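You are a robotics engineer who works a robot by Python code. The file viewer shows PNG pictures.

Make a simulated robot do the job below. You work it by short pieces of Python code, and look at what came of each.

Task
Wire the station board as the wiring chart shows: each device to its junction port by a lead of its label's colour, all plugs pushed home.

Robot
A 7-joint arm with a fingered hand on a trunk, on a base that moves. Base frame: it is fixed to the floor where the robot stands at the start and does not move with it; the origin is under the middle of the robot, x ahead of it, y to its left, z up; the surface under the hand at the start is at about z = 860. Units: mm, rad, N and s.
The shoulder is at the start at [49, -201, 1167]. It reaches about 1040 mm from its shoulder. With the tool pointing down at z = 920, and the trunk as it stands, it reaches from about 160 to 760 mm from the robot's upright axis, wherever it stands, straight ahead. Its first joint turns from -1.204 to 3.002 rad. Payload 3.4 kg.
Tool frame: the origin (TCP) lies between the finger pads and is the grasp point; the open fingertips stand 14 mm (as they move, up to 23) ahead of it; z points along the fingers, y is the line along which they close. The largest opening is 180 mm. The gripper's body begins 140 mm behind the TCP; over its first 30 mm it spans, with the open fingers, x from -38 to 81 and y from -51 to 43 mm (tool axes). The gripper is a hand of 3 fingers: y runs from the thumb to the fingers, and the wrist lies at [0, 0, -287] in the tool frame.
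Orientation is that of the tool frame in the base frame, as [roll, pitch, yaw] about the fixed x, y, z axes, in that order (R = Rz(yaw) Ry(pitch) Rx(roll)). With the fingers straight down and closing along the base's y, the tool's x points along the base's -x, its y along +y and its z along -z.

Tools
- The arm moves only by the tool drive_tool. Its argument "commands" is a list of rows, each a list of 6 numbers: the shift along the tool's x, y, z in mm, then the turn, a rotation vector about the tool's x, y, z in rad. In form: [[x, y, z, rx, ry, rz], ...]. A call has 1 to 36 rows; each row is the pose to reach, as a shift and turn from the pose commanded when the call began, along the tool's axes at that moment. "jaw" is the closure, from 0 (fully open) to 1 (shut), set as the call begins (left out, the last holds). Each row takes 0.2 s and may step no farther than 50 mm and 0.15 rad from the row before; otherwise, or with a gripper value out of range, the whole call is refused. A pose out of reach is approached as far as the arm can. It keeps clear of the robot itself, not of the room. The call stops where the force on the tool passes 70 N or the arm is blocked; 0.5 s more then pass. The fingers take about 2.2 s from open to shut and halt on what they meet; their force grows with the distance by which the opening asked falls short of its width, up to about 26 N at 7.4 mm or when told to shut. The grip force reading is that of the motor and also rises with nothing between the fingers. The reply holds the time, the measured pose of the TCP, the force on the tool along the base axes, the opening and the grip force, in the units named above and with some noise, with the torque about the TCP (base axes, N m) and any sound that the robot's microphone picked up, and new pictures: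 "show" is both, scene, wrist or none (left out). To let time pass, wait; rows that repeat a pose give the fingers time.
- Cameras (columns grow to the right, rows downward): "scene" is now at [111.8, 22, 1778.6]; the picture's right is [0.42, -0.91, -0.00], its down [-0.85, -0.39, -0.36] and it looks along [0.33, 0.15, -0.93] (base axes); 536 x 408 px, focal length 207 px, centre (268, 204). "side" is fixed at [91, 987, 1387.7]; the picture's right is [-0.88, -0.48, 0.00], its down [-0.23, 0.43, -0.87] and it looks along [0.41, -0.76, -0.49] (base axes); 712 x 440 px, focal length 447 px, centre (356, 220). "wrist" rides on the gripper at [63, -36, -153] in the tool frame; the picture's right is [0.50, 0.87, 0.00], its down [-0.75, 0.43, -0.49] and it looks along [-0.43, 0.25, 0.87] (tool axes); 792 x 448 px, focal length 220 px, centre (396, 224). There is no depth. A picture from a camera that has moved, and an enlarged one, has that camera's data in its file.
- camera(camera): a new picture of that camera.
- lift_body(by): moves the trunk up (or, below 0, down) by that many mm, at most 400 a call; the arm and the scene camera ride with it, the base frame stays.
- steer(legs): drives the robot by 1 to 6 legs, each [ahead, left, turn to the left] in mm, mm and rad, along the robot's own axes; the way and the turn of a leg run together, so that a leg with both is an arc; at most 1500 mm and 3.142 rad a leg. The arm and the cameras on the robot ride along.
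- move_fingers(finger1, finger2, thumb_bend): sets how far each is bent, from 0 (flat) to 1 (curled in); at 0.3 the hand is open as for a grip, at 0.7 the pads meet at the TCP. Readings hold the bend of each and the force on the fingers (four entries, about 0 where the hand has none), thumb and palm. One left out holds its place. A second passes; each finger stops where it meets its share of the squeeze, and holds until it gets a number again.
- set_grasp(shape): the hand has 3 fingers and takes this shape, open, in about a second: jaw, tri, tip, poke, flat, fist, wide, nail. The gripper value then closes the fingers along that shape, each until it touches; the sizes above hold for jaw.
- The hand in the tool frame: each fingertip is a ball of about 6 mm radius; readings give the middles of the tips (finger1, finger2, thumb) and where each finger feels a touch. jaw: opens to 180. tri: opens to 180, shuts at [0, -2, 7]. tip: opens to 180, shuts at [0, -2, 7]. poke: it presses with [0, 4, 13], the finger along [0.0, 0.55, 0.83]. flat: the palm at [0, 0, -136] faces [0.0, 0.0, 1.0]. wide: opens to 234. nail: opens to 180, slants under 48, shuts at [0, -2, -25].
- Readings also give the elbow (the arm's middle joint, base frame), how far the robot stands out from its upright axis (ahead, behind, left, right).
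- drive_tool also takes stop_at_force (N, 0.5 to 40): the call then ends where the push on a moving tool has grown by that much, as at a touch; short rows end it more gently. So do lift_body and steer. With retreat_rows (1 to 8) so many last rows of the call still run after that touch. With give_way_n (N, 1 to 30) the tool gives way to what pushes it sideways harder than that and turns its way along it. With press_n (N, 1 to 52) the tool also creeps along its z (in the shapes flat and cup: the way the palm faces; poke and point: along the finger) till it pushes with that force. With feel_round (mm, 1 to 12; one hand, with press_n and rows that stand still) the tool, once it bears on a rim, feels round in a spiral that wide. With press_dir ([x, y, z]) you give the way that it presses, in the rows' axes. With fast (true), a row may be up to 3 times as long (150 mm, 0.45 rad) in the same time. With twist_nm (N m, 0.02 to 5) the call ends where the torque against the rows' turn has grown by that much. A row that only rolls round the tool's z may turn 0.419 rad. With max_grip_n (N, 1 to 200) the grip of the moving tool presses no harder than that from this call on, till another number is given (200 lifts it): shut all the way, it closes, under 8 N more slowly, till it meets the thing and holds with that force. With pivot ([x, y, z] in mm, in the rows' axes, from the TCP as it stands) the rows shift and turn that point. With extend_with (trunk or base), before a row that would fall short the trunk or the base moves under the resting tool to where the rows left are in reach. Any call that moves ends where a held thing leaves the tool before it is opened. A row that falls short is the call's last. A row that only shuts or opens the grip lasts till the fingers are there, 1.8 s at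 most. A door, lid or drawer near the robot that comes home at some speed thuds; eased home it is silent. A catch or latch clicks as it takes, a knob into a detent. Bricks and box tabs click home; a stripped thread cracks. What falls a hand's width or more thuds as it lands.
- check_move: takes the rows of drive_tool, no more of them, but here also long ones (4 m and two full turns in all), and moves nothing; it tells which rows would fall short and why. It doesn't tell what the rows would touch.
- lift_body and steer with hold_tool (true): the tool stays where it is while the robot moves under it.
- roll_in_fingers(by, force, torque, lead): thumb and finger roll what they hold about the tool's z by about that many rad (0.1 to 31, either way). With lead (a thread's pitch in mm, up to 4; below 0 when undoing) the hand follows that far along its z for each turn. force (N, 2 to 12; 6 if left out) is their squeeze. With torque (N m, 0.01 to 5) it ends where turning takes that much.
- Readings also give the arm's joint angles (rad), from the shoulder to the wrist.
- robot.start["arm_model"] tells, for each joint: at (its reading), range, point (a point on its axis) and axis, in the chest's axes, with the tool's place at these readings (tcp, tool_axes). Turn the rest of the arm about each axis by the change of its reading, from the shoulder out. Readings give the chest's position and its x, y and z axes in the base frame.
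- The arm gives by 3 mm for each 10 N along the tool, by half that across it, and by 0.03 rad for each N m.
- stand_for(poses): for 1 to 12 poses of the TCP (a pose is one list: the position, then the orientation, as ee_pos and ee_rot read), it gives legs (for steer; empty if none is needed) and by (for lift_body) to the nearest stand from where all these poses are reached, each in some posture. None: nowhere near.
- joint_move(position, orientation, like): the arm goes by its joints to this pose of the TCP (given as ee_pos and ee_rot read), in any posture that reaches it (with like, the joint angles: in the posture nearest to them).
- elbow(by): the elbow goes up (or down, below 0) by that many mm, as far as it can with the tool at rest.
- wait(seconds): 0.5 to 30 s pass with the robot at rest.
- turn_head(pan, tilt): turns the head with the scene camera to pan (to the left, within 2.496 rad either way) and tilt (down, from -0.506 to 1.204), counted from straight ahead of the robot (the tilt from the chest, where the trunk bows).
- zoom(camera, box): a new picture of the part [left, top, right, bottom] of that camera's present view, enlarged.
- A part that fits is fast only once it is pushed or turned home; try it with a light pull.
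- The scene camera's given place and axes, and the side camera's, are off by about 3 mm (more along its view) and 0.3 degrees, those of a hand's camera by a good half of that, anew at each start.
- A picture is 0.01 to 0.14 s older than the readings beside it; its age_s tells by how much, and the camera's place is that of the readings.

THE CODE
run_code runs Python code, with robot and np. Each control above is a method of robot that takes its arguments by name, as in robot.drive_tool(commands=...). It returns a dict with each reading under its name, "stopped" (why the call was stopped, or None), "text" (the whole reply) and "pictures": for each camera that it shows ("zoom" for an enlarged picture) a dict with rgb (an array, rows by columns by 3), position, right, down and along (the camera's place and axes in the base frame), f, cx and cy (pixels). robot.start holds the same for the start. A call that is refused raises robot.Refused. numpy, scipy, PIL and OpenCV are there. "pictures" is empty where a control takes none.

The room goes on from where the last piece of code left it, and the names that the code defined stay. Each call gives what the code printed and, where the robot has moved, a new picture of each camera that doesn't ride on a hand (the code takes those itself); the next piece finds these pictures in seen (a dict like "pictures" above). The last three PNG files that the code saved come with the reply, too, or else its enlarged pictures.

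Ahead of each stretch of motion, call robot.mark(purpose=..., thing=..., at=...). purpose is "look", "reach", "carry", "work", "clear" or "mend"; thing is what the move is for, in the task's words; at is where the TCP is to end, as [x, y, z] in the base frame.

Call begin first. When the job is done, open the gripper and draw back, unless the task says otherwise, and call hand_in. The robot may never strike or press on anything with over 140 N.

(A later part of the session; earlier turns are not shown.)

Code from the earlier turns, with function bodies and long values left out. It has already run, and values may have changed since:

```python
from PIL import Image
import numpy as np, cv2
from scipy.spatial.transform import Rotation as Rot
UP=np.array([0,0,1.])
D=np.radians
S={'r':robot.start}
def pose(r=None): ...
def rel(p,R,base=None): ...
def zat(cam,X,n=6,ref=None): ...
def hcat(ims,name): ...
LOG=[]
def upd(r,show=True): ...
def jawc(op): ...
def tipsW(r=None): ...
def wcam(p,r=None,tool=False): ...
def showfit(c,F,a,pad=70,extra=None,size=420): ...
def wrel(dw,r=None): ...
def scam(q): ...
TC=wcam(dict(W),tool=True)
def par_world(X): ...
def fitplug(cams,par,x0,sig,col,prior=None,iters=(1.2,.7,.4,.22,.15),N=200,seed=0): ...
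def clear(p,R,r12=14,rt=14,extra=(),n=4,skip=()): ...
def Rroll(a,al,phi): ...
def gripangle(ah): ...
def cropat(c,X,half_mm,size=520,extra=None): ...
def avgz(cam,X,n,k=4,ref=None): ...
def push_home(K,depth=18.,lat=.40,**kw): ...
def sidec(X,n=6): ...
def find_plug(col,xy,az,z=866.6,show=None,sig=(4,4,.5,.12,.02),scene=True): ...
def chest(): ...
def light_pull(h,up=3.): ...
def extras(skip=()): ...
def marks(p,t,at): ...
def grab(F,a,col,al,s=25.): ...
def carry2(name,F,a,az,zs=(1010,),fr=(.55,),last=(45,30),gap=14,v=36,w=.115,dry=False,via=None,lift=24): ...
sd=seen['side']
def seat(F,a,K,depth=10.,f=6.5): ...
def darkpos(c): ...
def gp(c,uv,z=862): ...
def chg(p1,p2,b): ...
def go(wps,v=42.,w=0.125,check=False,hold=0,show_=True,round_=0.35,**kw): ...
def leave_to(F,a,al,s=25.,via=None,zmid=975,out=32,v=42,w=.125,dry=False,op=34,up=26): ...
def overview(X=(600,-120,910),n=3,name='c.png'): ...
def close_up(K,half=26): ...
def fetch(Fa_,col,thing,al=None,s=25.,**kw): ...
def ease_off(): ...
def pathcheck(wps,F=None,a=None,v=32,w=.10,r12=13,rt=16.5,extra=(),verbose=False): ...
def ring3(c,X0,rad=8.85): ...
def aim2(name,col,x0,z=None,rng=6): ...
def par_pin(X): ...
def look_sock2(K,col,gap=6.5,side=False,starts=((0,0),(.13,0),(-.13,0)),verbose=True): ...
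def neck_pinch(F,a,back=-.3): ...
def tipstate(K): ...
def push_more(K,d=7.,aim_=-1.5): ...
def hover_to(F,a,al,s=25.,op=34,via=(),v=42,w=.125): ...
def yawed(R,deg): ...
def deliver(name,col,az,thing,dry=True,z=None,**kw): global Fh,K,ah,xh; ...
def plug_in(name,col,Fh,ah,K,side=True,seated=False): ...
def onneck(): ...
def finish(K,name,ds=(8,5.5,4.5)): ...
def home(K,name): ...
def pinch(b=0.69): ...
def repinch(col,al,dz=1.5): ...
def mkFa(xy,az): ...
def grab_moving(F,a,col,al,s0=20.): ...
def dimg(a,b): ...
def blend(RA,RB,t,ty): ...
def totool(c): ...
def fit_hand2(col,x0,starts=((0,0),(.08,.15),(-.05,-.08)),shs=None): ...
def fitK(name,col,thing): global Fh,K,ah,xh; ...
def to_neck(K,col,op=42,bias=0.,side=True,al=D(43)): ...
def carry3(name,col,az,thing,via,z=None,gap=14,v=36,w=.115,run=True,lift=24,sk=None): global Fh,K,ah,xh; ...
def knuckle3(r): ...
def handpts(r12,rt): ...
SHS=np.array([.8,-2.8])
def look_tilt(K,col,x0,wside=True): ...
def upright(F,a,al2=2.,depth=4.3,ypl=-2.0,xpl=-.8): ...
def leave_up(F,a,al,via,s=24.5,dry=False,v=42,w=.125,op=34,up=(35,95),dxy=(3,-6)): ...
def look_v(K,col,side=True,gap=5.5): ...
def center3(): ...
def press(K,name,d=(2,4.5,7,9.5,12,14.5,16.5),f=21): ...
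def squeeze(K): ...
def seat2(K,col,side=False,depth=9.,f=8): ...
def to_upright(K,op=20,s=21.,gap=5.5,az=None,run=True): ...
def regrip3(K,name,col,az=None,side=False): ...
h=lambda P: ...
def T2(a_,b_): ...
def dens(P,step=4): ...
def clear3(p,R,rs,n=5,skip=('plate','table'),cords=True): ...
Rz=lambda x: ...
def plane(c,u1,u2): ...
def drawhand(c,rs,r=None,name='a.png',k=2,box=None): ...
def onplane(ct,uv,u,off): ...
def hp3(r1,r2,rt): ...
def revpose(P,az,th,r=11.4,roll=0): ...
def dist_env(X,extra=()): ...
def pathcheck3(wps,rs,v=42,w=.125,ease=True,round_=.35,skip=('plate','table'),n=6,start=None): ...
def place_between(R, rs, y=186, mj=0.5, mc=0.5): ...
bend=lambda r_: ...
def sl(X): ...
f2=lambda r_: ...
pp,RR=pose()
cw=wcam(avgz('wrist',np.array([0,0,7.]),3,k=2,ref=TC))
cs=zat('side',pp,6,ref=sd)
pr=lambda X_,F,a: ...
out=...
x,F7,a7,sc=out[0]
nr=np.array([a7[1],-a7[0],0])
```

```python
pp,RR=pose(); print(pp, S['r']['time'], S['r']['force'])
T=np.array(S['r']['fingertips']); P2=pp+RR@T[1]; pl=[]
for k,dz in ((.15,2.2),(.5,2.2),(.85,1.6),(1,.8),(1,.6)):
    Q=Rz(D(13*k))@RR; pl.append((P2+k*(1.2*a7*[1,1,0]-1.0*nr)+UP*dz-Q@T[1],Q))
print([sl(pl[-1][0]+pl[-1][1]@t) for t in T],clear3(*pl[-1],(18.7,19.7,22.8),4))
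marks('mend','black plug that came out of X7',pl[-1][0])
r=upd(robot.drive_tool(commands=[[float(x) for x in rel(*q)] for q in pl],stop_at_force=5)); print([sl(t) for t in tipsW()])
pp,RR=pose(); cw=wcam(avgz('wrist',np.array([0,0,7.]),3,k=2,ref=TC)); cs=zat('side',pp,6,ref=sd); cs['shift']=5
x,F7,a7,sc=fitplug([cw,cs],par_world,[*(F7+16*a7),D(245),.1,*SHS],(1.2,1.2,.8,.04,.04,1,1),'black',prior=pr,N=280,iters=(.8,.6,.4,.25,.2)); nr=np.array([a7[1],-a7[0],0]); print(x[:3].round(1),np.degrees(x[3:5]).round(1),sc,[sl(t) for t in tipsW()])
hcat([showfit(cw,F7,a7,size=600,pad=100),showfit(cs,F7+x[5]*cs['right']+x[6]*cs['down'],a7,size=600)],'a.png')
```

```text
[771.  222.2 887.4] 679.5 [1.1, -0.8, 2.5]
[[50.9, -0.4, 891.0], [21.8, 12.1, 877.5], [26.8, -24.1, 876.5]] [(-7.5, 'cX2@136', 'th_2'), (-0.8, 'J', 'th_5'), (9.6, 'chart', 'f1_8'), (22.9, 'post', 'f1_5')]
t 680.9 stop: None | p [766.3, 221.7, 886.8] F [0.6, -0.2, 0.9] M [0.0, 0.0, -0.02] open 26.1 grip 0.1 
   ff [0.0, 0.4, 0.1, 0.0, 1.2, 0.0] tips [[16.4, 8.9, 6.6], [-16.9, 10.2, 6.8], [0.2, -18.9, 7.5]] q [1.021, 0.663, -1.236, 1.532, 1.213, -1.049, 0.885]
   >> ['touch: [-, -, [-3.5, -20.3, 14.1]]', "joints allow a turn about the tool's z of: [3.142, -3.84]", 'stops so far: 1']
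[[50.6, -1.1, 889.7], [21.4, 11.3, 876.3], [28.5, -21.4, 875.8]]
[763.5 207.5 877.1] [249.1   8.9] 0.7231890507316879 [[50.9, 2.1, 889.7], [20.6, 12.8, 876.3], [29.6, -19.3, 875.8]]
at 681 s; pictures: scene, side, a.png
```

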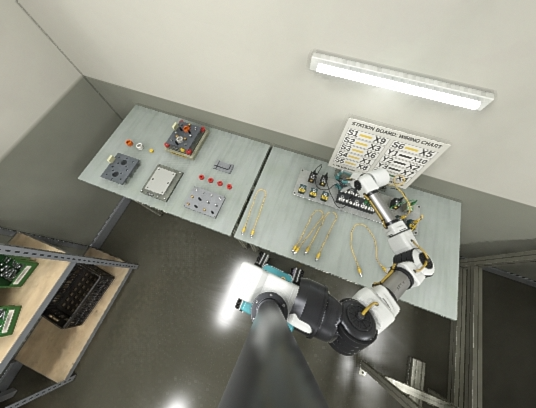

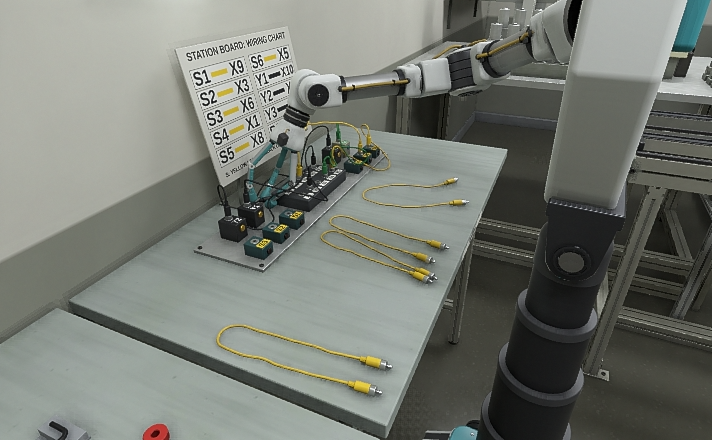

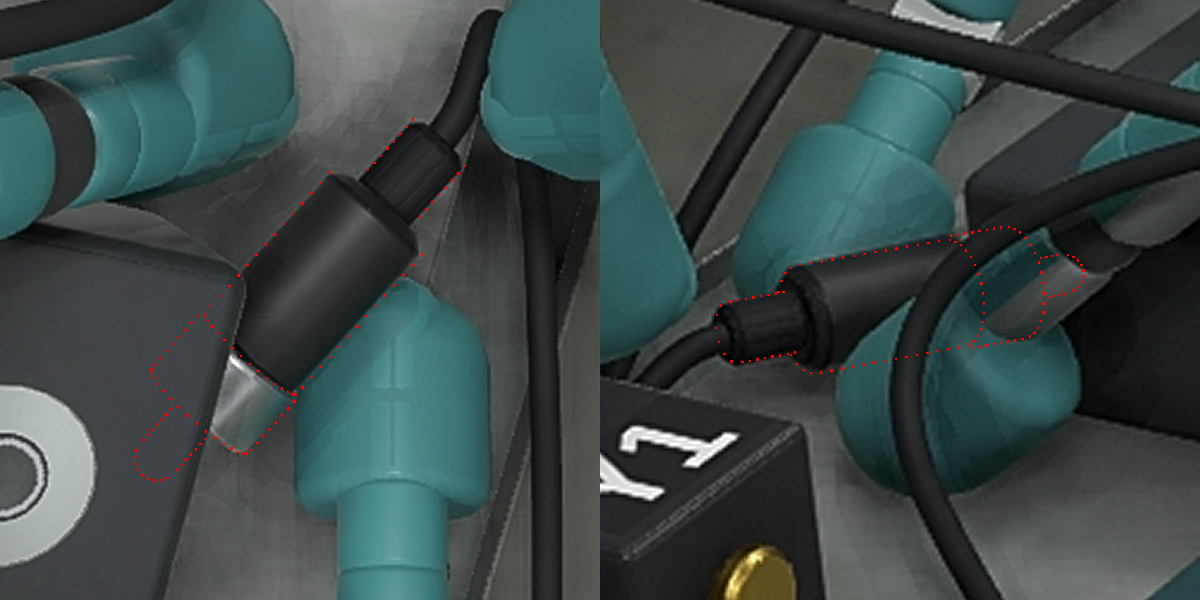

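```python
r=upd(robot.move_fingers(finger2=0.70))
def fitw(F,a,col='black',sig=(2,2,1.2,.08,.05),starts=(0,),zp=None):
    pp,RR=pose(); M=F+16*a; cw=wcam(avgz('wrist',RR.T@(M-pp),3,k=2,ref=TC)); cs=zat('side',M,6,ref=sd); cs['shift']=5
    pr=lambda X_,F,a: .003*((X_[:,5:]-SHS)**2).sum(1)+(0 if zp is None else .03*(F[:,2]-zp)**2)
    out=sorted([fitplug([cw,cs],par_world,[*M,np.arctan2(-a[1],-a[0])+D(da),np.arcsin(a[2]),*SHS],(*sig,1,1),col,prior=pr,N=280,seed=i,iters=(1.2,.8,.6,.4,.25,.2)) for i,da in enumerate(starts)],key=lambda o:-o[3])
    x,F,a,sc=out[0]; print('mid',x[:3].round(1),'az/el',(np.degrees(x[3:5])%360).round(1),'sc',[round(o[3],2) for o in out])
    hcat([showfit(cw,F,a,size=600,pad=120),showfit(cs,F+x[5]*cs['right']+x[6]*cs['down'],a,size=600,pad=80)],'a.png'); return F,a
F7,a7=fitw(F7+[-3,5,0],a7,starts=(0,-8)); nr=np.array([a7[1],-a7[0],0]); print([sl(t) for t in tipsW()])
```

```text
t 682.2 stop: None | p [766.4, 221.6, 886.9] F [1.1, 0.9, 2.0] M [-0.01, 0.01, -0.01] open 17.8 grip 2.8 
   ff [0.0, 1.5, 0.0, 0.1, 3.6, 0.0] tips [[16.4, 8.9, 6.6], [-2.9, 2.6, 6.0], [0.2, -18.9, 7.5]] q [1.023, 0.663, -1.236, 1.532, 1.213, -1.049, 0.885]
   >> ['mean force: [0.75, 0.51, 1.32]', 'touch: [-, [-3.0, -1.4, 6.0], [-2.1, -18.2, 10.9]]', 'stops so far: 1']
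mid [760.1 212.9 874.6] az/el [258.9   7.1] sc [0.68, 0.65]
[[45.5, 12.1, 889.8], [26.5, 8.6, 881.0], [28.5, -12.3, 875.9]]
at 682 s; pictures: scene, side, a.png
```

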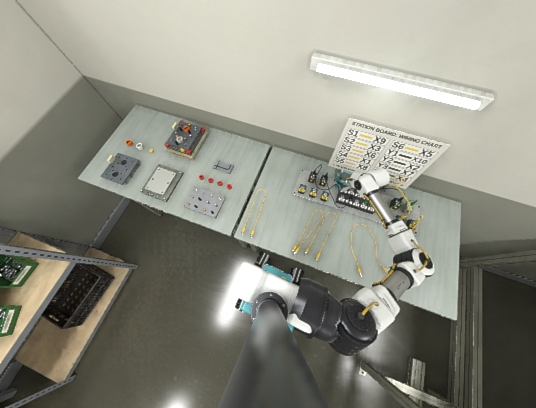

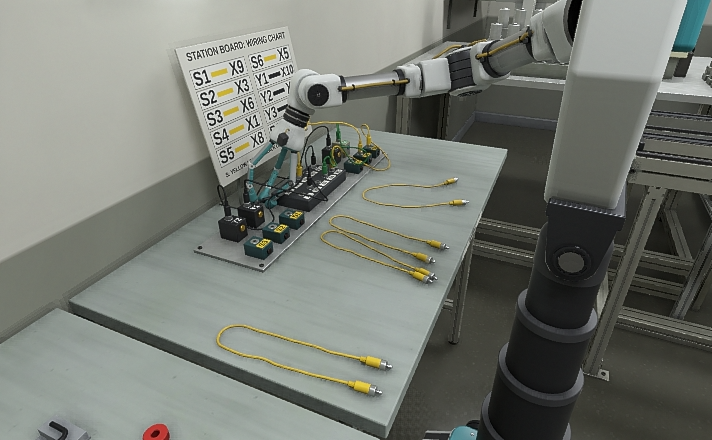

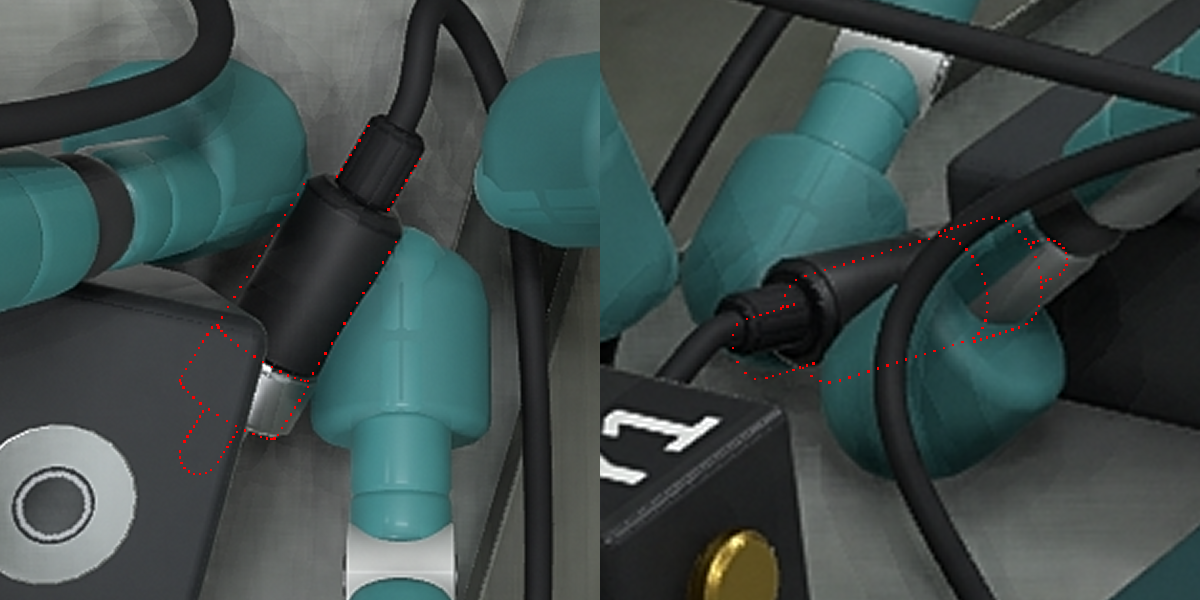

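```python
L_=[(round(float(np.linalg.norm(np.array(l['fingertips'][0])-l['fingertips'][1])),1),l['finger forces'],l['fingertips'],l.get('touch')) for l in LOG if min(l['finger forces'][:2])>3 and l['finger forces'][4]<.5]
for o in L_[-14::3]: print(o)
F7,a7=fitw(F7+[-.5,0,1.5],(a7+[0,0,.1])/np.linalg.norm(a7+[0,0,.1]),starts=(0,-4,4),zp=875.3); nr=np.array([a7[1],-a7[0],0]); nr/=np.linalg.norm(nr); nu=np.cross(nr,a7)
print([[round(float((t-F7)@e),1) for e in (a7,nr,nu)] for t in tipsW()])
```

```text
(22.0, [5.6, 5.4, 0.1, 0.0, 0.0, 0.0], [[11.1, 6.7, 9.0], [-10.9, 8.0, 8.8], [0.2, -15.6, 6.9]], [[6.9, 6.3, 8.6], [-7.5, 6.9, 8.5], None])
(22.0, [4.6, 4.5, 0.0, 0.1, 0.0, 0.1], [[10.4, 7.0, 7.6], [-11.4, 5.7, 9.9], [-0.2, -16.0, 7.1]], [[6.2, 5.4, 7.9], [-8.2, 5.3, 7.6], None])
(20.7, [5.6, 5.7, 0.1, 0.0, 0.0, 0.0], [[8.9, 6.1, 8.6], [-11.8, 7.2, 8.4], [-0.2, -16.1, 7.4]], [[6.0, 5.2, 9.1], [-6.9, 6.5, 8.7], None])
(21.9, [5.3, 5.2, 0.0, 0.0, 0.1, 0.0], [[10.3, 5.0, 9.2], [-11.6, 5.7, 9.7], [-0.3, -15.4, 6.6]], [[6.7, 5.8, 8.9], [-7.1, 5.8, 9.0], None])
(22.4, [5.2, 5.3, 0.1, 0.0, 0.0, 0.0], [[10.8, 6.4, 8.8], [-11.6, 5.7, 9.7], [-0.6, -16.3, 6.3]], [[7.3, 5.6, 8.7], [-7.1, 6.0, 9.4], None])
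mid [764.9 213.1 878.1] az/el [276.9  10.3] sc [0.74, 0.74, 0.67]
[[40.7, 15.4, 7.4], [23.5, 6.5, 1.6], [31.3, -12.7, -5.0]]
at 682 s; pictures: a.png
```

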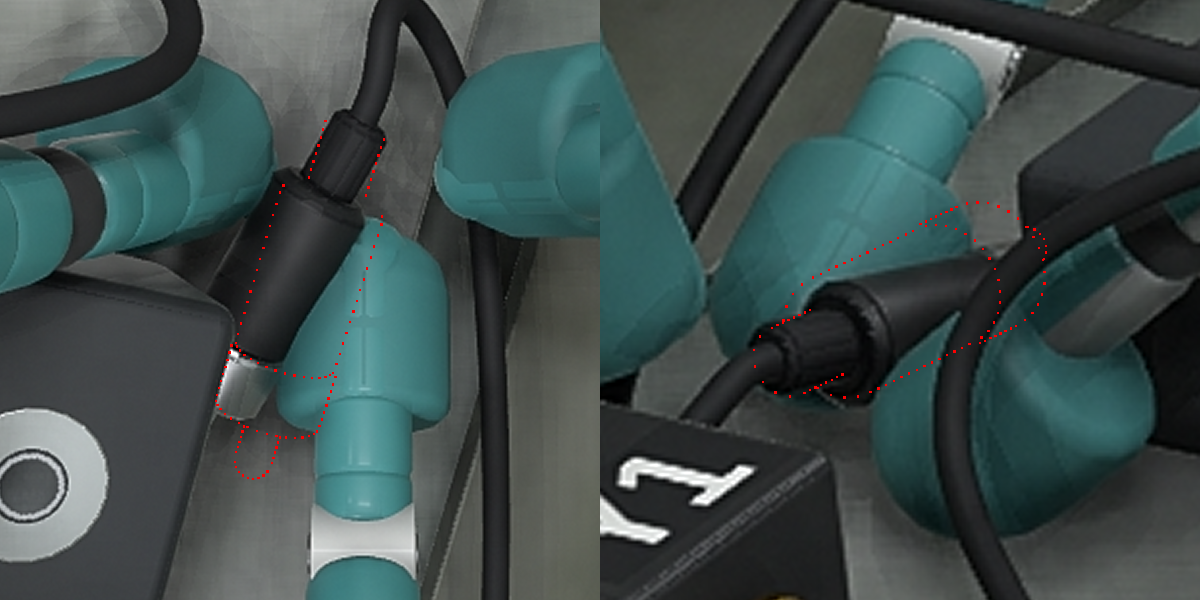

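```python
r=upd(robot.move_fingers(finger2=0.73,thumb_bend=0.665)); T=np.array(r['fingertips']); print('spacing',np.linalg.norm(T[1]-T[2]).round(1))
pp,RR=pose()
if min(r['finger forces'][1],r['finger forces'][4])>2.5 and np.linalg.norm(T[1]-T[2])>20:
    wps=[(pp+[1.5,2,8],RR),(pp+[3,2,42],RR)]
    pathcheck3(wps,(18.7,4,17),v=10)
    r=go(wps,v=10); T=np.array(r['fingertips']); print('spacing',np.linalg.norm(T[1]-T[2]).round(1))
    pp,RR=pose(); P=pp+RR@((T[1]+T[2])/2); a_=np.array([np.cos(D(75)),np.sin(D(75)),.1]); a_/=np.linalg.norm(a_)
    F7,a7=fitw(P-27*a_,a_,starts=(0,-10,10),sig=(2,2,2,.08,.1))
```

```text
t 683.7 stop: None | p [764.9, 223.0, 885.6] F [0.5, 0.2, 0.0] M [0.01, 0.0, 0.03] open 13.8 grip 3.8 
   ff [0.0, 4.4, 0.0, 0.0, 4.0, 0.0] tips [[16.4, 8.9, 6.6], [0.9, 0.2, 3.2], [0.0, -15.0, 6.6]] q [1.021, 0.661, -1.236, 1.532, 1.213, -1.049, 0.885]
   >> ['mean force: [0.2, 0.35, 1.51]', 'touch: [-, [-0.4, -2.1, -1.3], [-0.1, -14.3, -1.0]]', 'stops so far: 1']
spacing 15.6
at 684 s; pictures: scene, side
```

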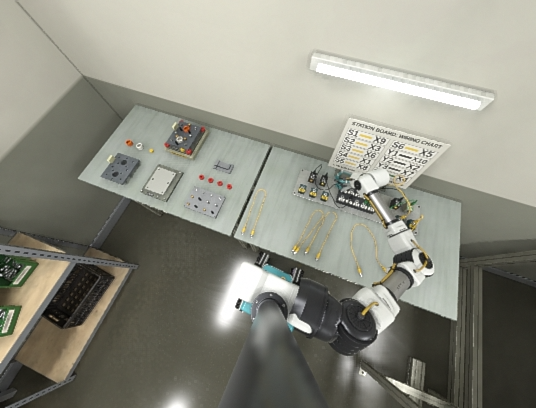

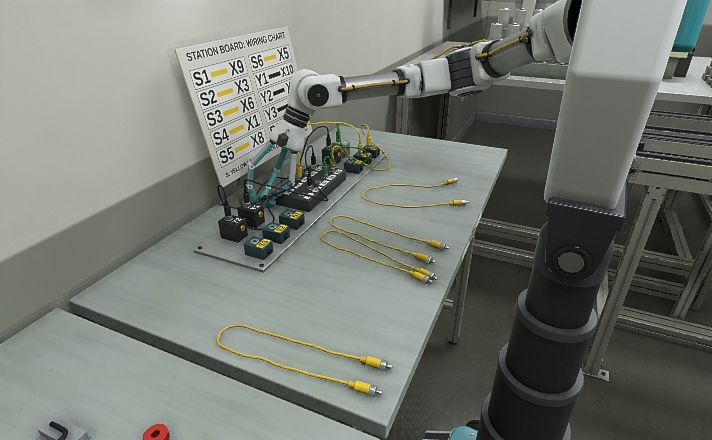

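```python
pp,RR=pose(); cw=wcam(avgz('wrist',np.array([0,-6,0.]),3,k=2,ref=TC)); cs=zat('side',pp,6,ref=sd); cc=scam(zat('scene',pp,6))
hcat([cropat(cw,pp,45,600),cropat(cs,pp,45,600),cropat(cc,pp,60,400)],'a.png'); print(tipsW().round(1),[(pp+RR@np.array(t)).round(1) for t in S['r']['touch'][1:]])
```

```text
[[775.9 239.2 888.5]
 [766.  225.  883.2]
 [752.3 227.7 876.3]] [array([762.5, 222.4, 886.1]), array([750.9, 224.6, 883.1])]
at 685 s; pictures: a.png
```

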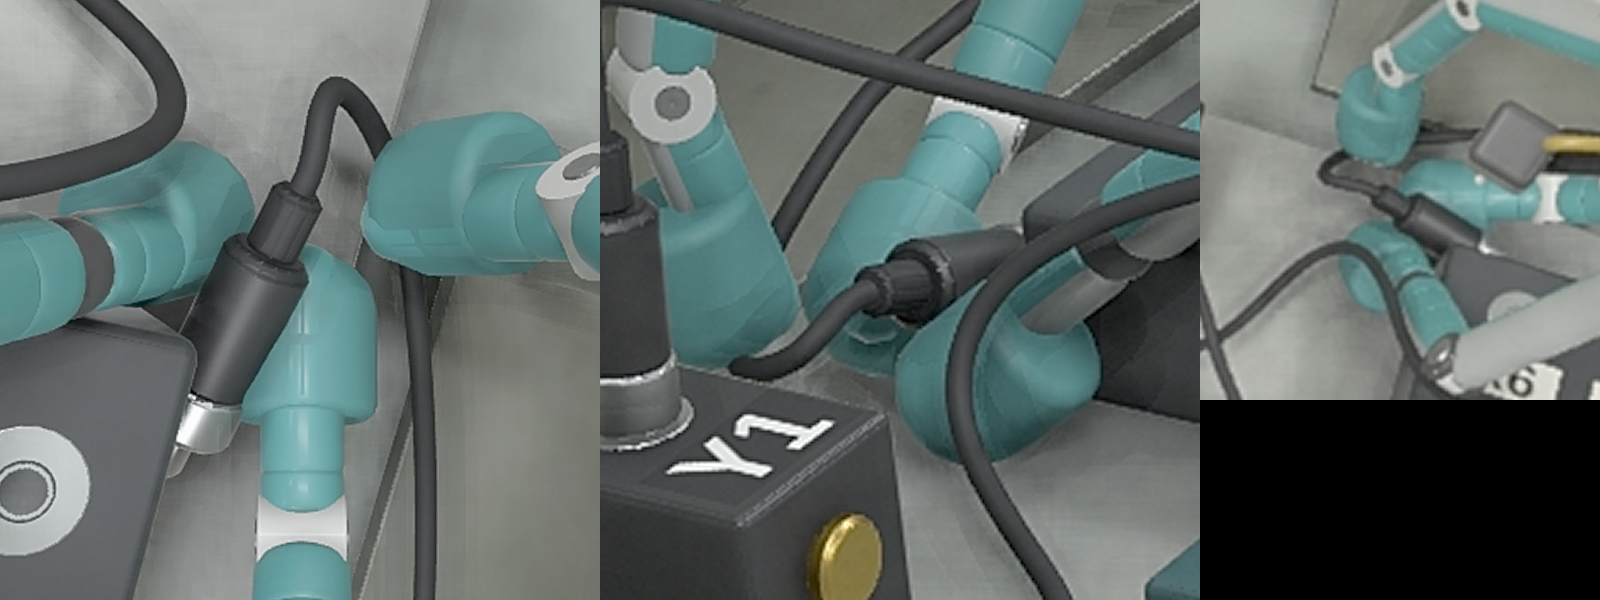

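```python
wps=[(pp+[1.5,1,8],RR),(pp+[3,0,44],RR)]
pathcheck3(wps,(18.7,1,15),v=10)
r=go(wps,v=10); T=np.array(r['fingertips']); print('spacing',np.linalg.norm(T[1]-T[2]).round(1))
pp,RR=pose(); P=pp+RR@np.array([0,-8,-3.5]); a_=np.array([np.cos(D(80)),np.sin(D(80)),.25]); a_/=np.linalg.norm(a_)
F7,a7=fitw(P-26*a_,a_,starts=(0,-10,10),sig=(2,2,2,.08,.1))
```

```text
6 rows; [(-6.6, 'cX2@132', 'th_3', 0.0), (0.5, 'J', 'th_5', 0.0), (8.0, 'chart', 'f1_5', 0.44), (22.1, 'post', 'f1_5', 0.94), (33.3, 'cX8@24', 'f2_19', 0.0), (37.1, 'plugX8', 'f2_15', 0.0)] every row is in reach
t 686.4 stop: stopped in row 5: the held thing left the tool; the commanded pose is now the measured one | p [766.8, 223.0, 909.2] F [0.1, -0.1, -0.4] M [-0.01, 0.01, 0.0] open 14.9 grip 0.3 
   ff [0.0, 0.3, 0.0, 0.1, 0.3, 0.0] tips [[16.4, 8.9, 6.6], [2.9, -1.5, 1.8], [0.6, -16.5, 8.3]] q [1.059, 0.677, -1.239, 1.562, 1.236, -1.077, 0.902]
   >> ["joints allow a turn about the tool's z of: [3.142, -3.84]", 'stops so far: 1', 'stopped in row 5: the held thing left the tool; the commanded pose is now the measured one']
spacing 16.5
mid [752.4 213.9 910.5] az/el [245.9  18.2] sc [0.97, 0.9, 0.88]
at 686 s; pictures: scene, side, a.png
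```

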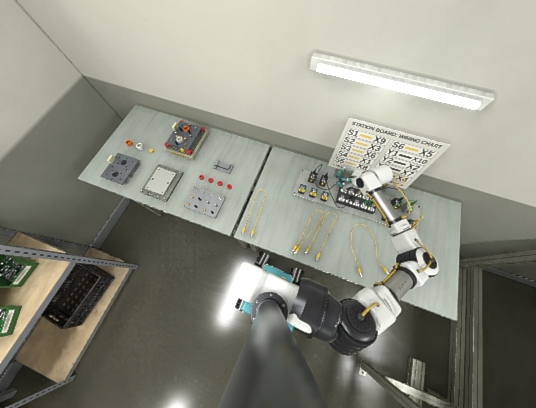

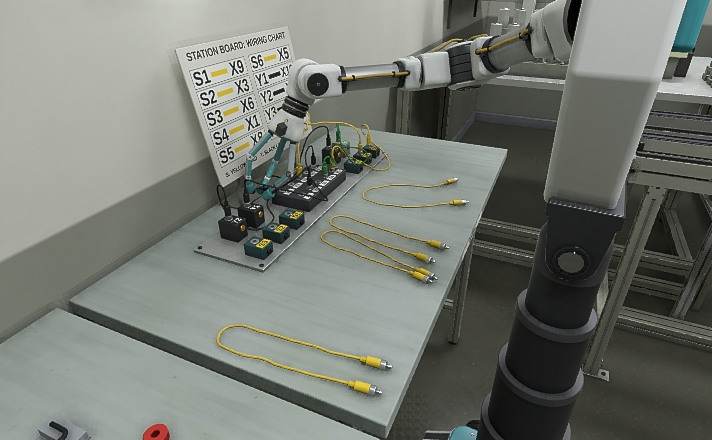

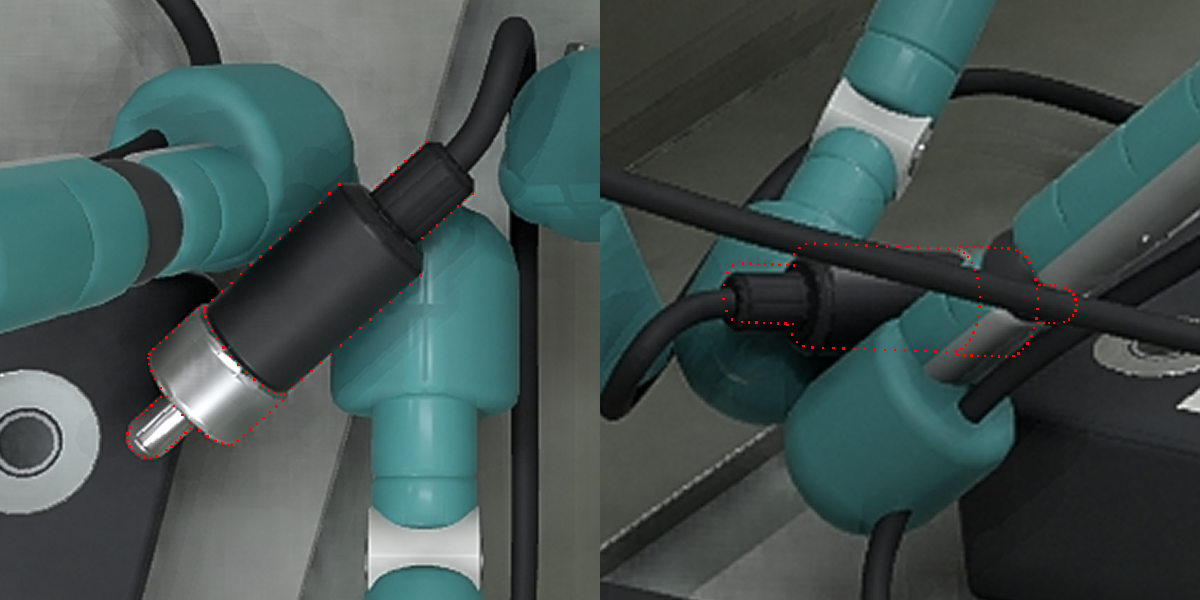

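```python
pp,RR=pose(); Ft,at=RR.T@(F7-pp),RR.T@a7; print('F',Ft.round(1),'a',at.round(2)); 
for s_ in (-7,0,16,31,36,41.5): print(s_,(Ft+s_*at).round(1),(F7+s_*a7).round(1))
print(S['r']['fingertips'],tipsW().round(1))
cw=wcam(avgz('wrist',np.array([5,0,0.]),4,k=2,ref=TC)); cs=sidec(pp); cc=scam(zat('scene',pp,6))
Image.fromarray((255*(cw['rgb']/255.)**.6).astype(np.uint8)).resize((1584,896),Image.LANCZOS).save('a.png')
Image.fromarray((255*(cs['rgb']/255.)**.6).astype(np.uint8)).resize((1424,880),Image.LANCZOS).save('b.png')
cropat(cc,pp,110,800).save('c.png')
```

```text
F [-23.3 -17.3 -11. ] a [0.93 0.32 0.16]
-7 [-29.9 -19.5 -12.1] [743.5 194.  903.3]
0 [-23.3 -17.3 -11. ] [746.2 200.  905.5]
16 [ -8.4 -12.2  -8.5] [752.4 213.9 910.5]
31 [ 5.6 -7.4 -6.1] [758.3 226.9 915.2]
36 [10.3 -5.8 -5.3] [760.2 231.3 916.7]
41.5 [15.5 -4.1 -4.4] [762.3 236.  918.4]
[[16.4, 8.9, 6.6], [2.9, -1.5, 1.8], [0.6, -16.5, 8.3]] [[777.8 239.2 912.1]
 [766.  226.6 908.4]
 [753.2 229.1 898.2]]
at 686 s; pictures: a.png, b.png, c.png
```

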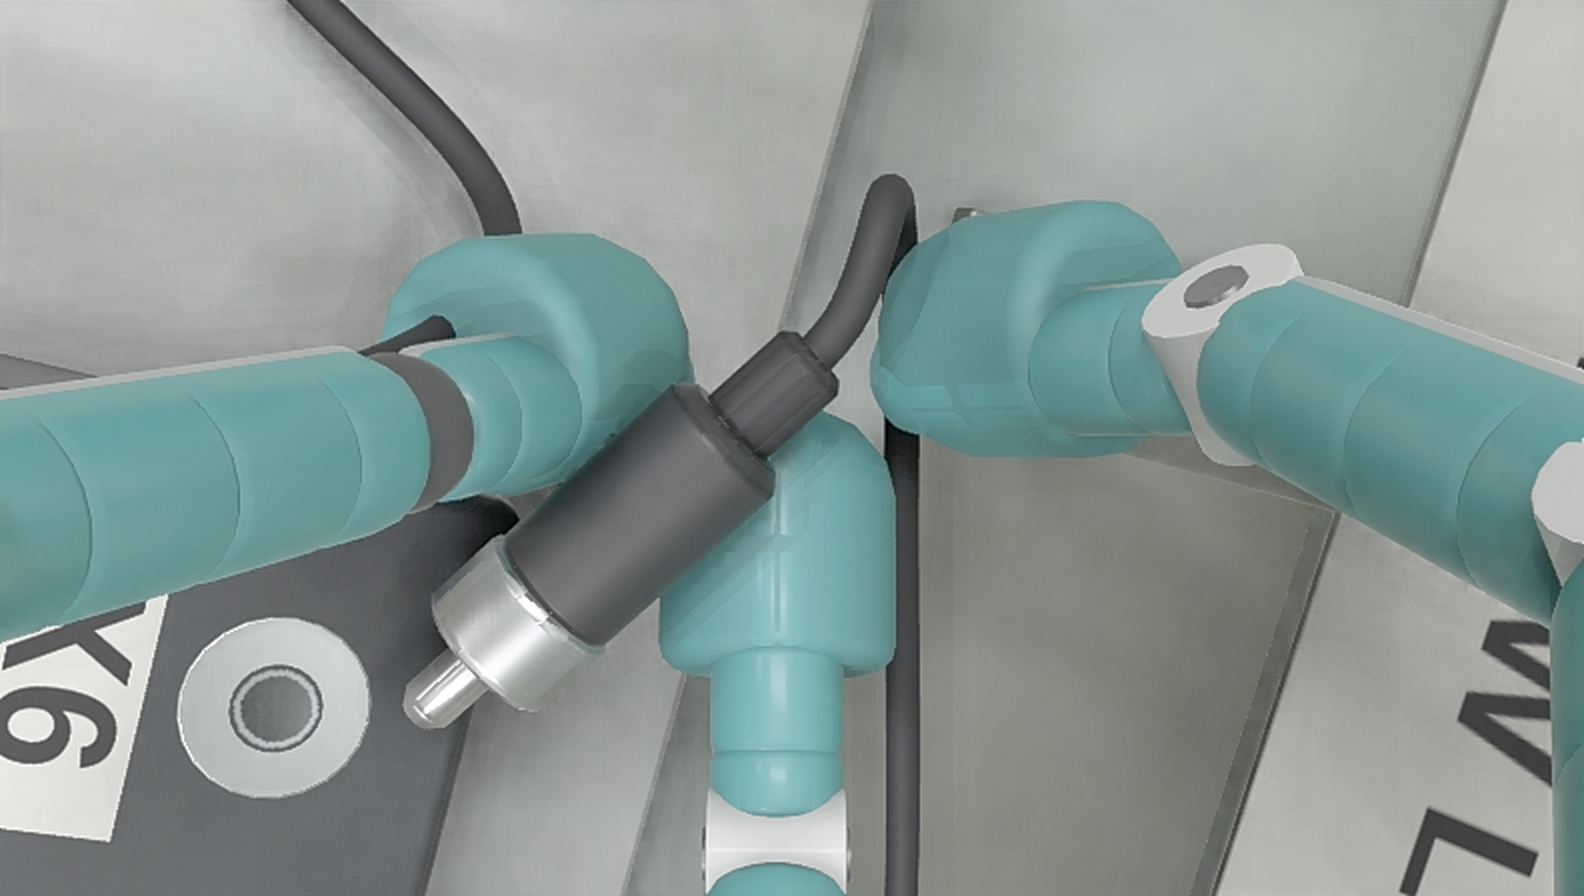

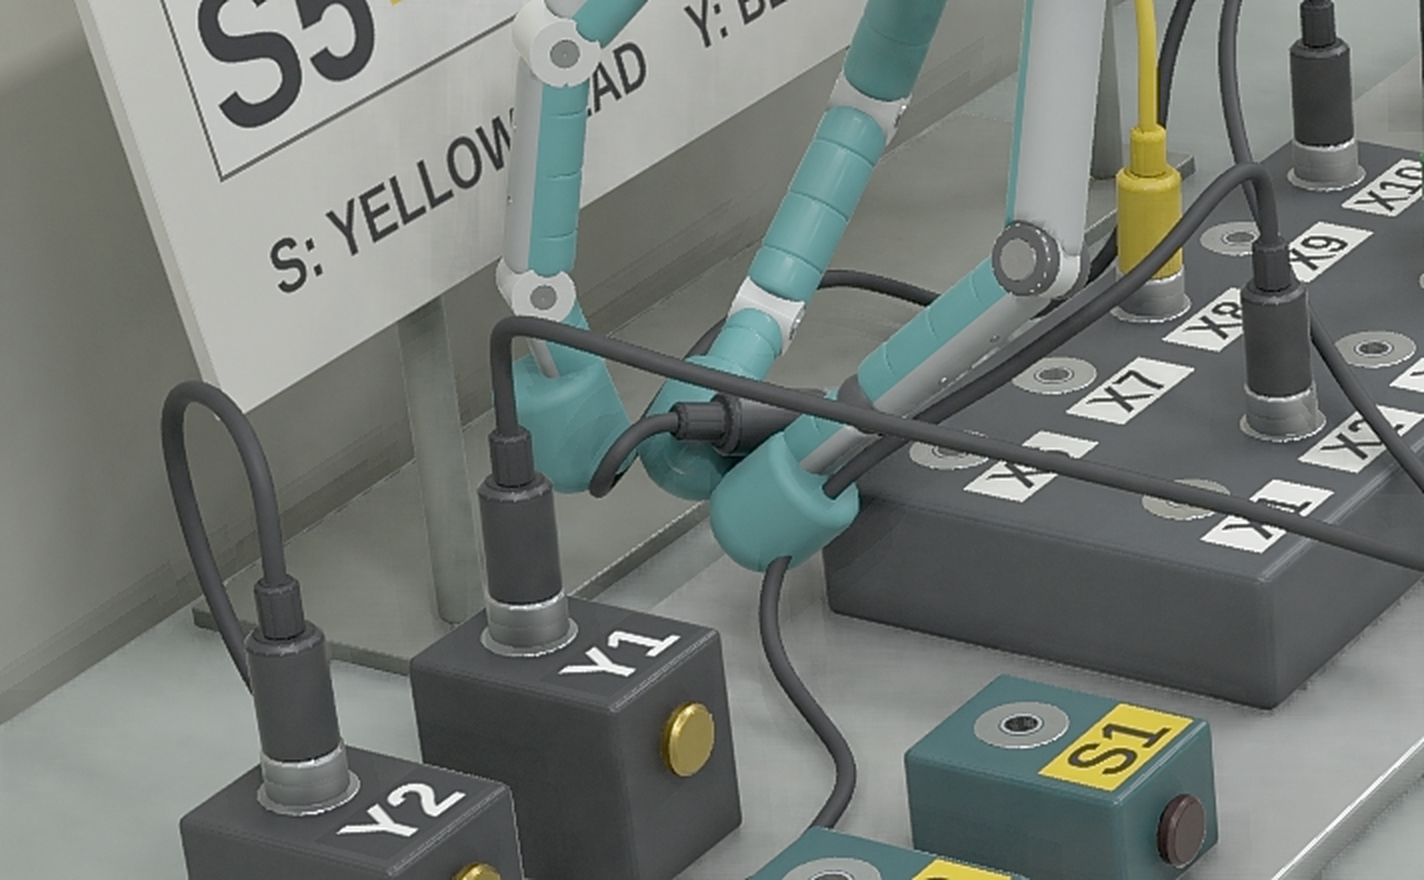

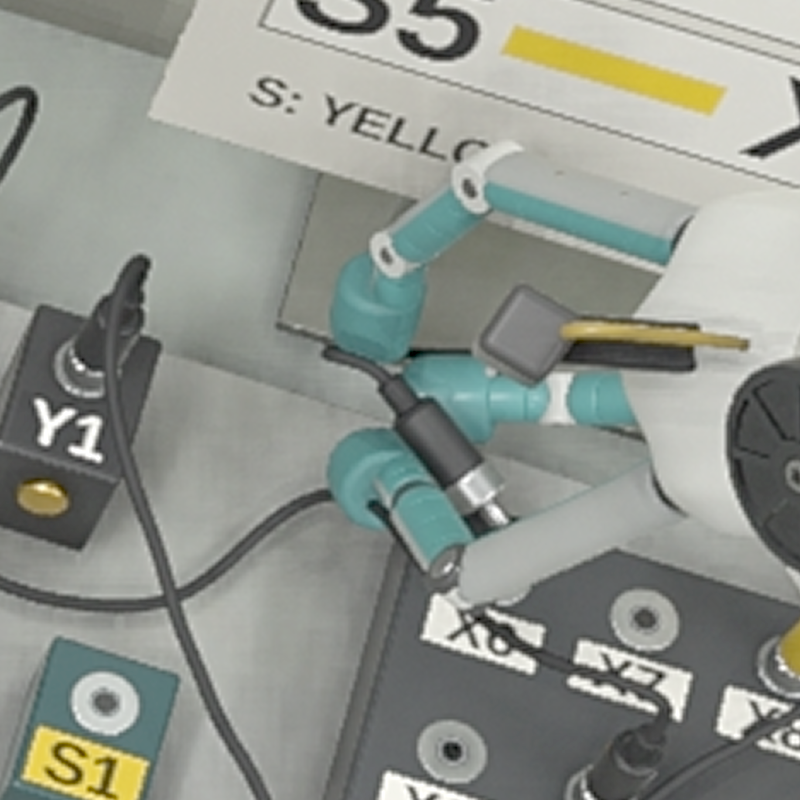

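```python
T=np.array(S['r']['fingertips']); Pt=Ft+24.5*at; res=[]
def laypose(xy,dyaw,unlean):
    h_=np.array([np.cos(D(234)),np.sin(D(234)),0]); Q=Rz(D(dyaw))@Rot.from_rotvec(np.cross(h_,UP)*D(unlean)).as_matrix()@RR
    p=np.array([*xy,0.])-Q@Pt; p[2]=907.5-(T@Q.T)[:,2].min(); return p,Q
for xy in ((722,175),(722,185),(727,175),(727,185),(731,180)):
  for dyaw in (10,20,30,40,50):
    for ul in (0,8,16):
        p,Q=laypose(xy,dyaw,ul); cl=clear3(p,Q,(18.7,-2,16.5),9,skip=('plate','table','J'))
        cost=min([c_[0] if '@' not in c_[1] else c_[0]+max(0,int(c_[1].split('@')[1])-20)*.45 for c_ in cl]); aw=Q@at
        res.append((round(cost,1),xy,dyaw,ul,round(float(np.degrees(np.arctan2(-aw[1],-aw[0]))%360)),round(float(np.degrees(np.arcsin(aw[2])))),cl[:3]))
res.sort(key=lambda o:-o[0])
for o in res[:14]: print(o)
```

```text
(16.6, (731, 180), 40, 16, 285, 2, [(-0.4, 'cX2@104', 'f1_0'), (16.6, 'plugX2', 'th_8'), (17.4, 'chart', 'f2_13')])
(16.2, (727, 185), 50, 16, 295, 2, [(-5.2, 'cX2@104', 'f1_0'), (16.2, 'chart', 'f2_13'), (17.5, 'plugX2', 'th_8')])
(16.1, (727, 185), 30, 16, 275, 2, [(-1.1, 'cX2@108', 'f1_0'), (16.1, 'plugX2', 'th_8'), (25.2, 'cX10@152', 'th_8')])
(15.6, (727, 185), 40, 16, 285, 2, [(-4.6, 'cX2@104', 'f1_0'), (15.6, 'plugX2', 'th_8'), (20.9, 'chart', 'f2_13')])
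(15.4, (727, 175), 50, 16, 295, 2, [(-6.1, 'cX2@96', 'f1_1'), (15.4, 'plugX2', 'th_7'), (16.1, 'cX10@136', 'th_8')])
(14.5, (727, 175), 50, 8, 296, 10, [(-4.1, 'cX2@96', 'f1_0'), (11.7, 'cX10@132', 'th_9'), (14.5, 'chart', 'f2_13')])
(13.9, (722, 185), 30, 16, 275, 2, [(-5.5, 'cX2@104', 'f1_0'), (13.9, 'plugX2', 'th_8'), (23.2, 'cX10@156', 'th_8')])
(13.8, (722, 185), 50, 16, 295, 2, [(-1.3, 'cX2@100', 'f1_0'), (13.8, 'plugX2', 'th_8'), (20.3, 'cX10@144', 'th_8')])
(13.8, (727, 185), 50, 8, 296, 10, [(-2.9, 'cX2@100', 'f1_0'), (13.8, 'chart', 'f2_13'), (15.3, 'plugX2', 'th_8')])
(13.8, (731, 180), 40, 8, 286, 10, [(0.2, 'cX2@104', 'f1_0'), (13.8, 'plugX2', 'th_8'), (16.3, 'chart', 'f2_13')])
(12.7, (731, 180), 50, 16, 295, 2, [(-4.7, 'cX2@104', 'f1_0'), (12.7, 'chart', 'f2_13'), (19.7, 'plugX2', 'th_8')])
(12.6, (722, 185), 40, 16, 285, 2, [(-5.5, 'cX2@104', 'f1_0'), (12.6, 'plugX2', 'th_8'), (21.3, 'cX10@152', 'th_8')])
(12.3, (727, 175), 40, 16, 285, 2, [(-1.8, 'cX2@100', 'f1_1'), (12.3, 'plugX2', 'th_7'), (16.8, 'cX10@140', 'th_8')])
(12.0, (727, 175), 50, 0, 296, 18, [(-4.3, 'cX2@96', 'f1_0'), (5.7, 'cX10@124', 'th_10'), (12.0, 'chart', 'f2_13')])
at 686 s; pictures: none, as the robot has not moved
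```

```python
def lp(xy,dyaw,ul,dz): p,Q=laypose(xy,dyaw,ul); return p+UP*dz,Q
wps=[lp((755,219),2,0,5),lp((750,196),16,2,6),lp((742,175),31,4,6),lp((726,167),45,5,3),lp((725,167),45,5,0)]
print([(w_[0]+w_[1]@Pt).round(1) for w_ in wps],(pp+RR@Pt).round(1))
pl=pathcheck3(wps,(18.7,-2,16.5),v=9,w=.06,round_=.3,n=8); print(clear3(*wps[-1],(22,16,20),5,skip=('J','plate','table')))
```

```text
[array([755. , 219. , 927.4]), array([750. , 196. , 928.5]), array([742. , 175. , 928.7]), array([726. , 167. , 925.8]), array([725. , 167. , 922.8])] [755.7 221.3 913.1]
16 rows; [(0.8, 'cX2@88', 'f1_1', 0.98), (4.0, 'J', 'th_0', 0.98), (4.2, 'cX10@132', 'th_8', 0.98), (9.2, 'chart', 'f1_5', 0.0), (11.3, 'plugX2', 'th_7', 0.98), (23.4, 'post', 'f1_5', 0.0), (29.8, 'cX8@88', 'palm', 0.98), (32.3, 'plugX8', 'th_7', 0.96)] every row is in reach
[(-0.3, 'cX2@88', 'f1_1'), (2.3, 'cX10@132', 'th_8'), (9.8, 'plugX2', 'th_6'), (11.6, 'chart', 'f2_13'), (29.8, 'cX8@88', 'palm')]
at 686 s; pictures: scene, side
```

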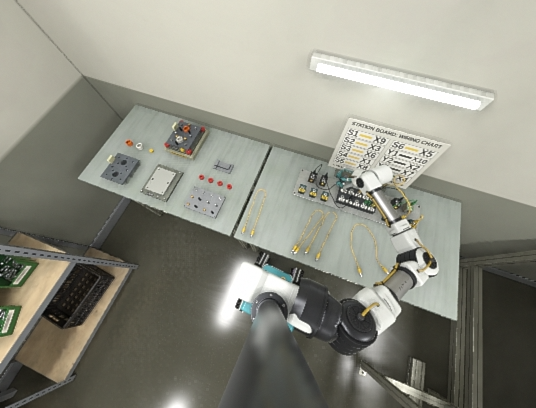

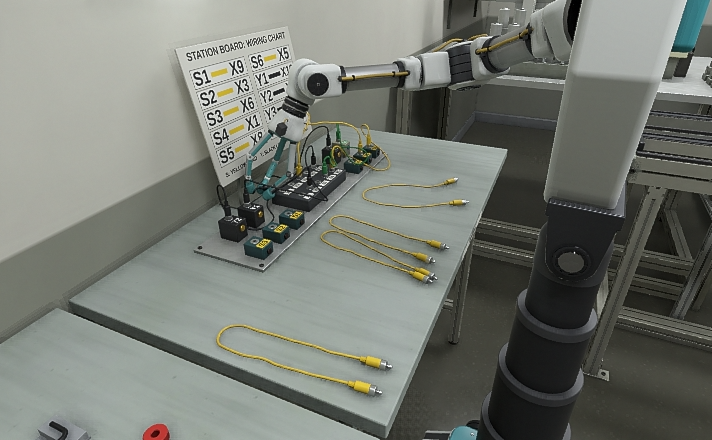

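```python
wps=[lp((754,218),2,0,4),lp((746,194),17,2,5),lp((738,174),33,4,5),lp((726,168),45,5,2.5),lp((725,168),45,5,0)]
marks('mend','black plug of X7 onto the box top',wps[-1][0])
r=go(wps,v=9,w=.06,round_=.3); pp,RR=pose(); print(tipsW().round(1))
F7,a7=fitw(pp+RR@Ft,RR@at,starts=(0,-12,12),sig=(2,2,2,.08,.1))
cs=sidec(pp); Image.fromarray((255*(cs['rgb']/255.)**.6).astype(np.uint8)).resize((1424,880),Image.LANCZOS).save('b.png')
cw=wcam(avgz('wrist',np.array([0,0,0.]),2,k=1,ref=TC)); Image.fromarray((255*(cw['rgb']/255.)**.7).astype(np.uint8)).resize((1188,672),Image.LANCZOS).save('c.png')
```

```text
t 690.1 stop: None | p [733.3, 177.3, 918.4] F [0.1, 1.3, 0.5] M [-0.01, 0.03, 0.0] open 14.9 grip 1.1 
   ff [0.1, 0.3, 0.0, 0.1, 0.4, 0.1] tips [[16.4, 8.9, 6.6], [1.9, -0.7, 2.4], [0.6, -16.5, 8.3]] q [1.173, 0.609, -1.211, 1.272, 1.583, -1.414, -0.112]
   >> ['touch: [-, -, [-1.6, -17.4, 4.2]]', "joints allow a turn about the tool's z of: [3.142, -2.793]", 'stops so far: 1']
[[729.6 196.7 919.6]
 [731.4 179.2 916.7]
 [719.6 171.1 907.7]]
mid [729.4 160.6 921.3] az/el [289.8  14.2] sc [1.18, 1.18, 1.18]
at 690 s; pictures: scene, side, a.png, b.png, c.png
```

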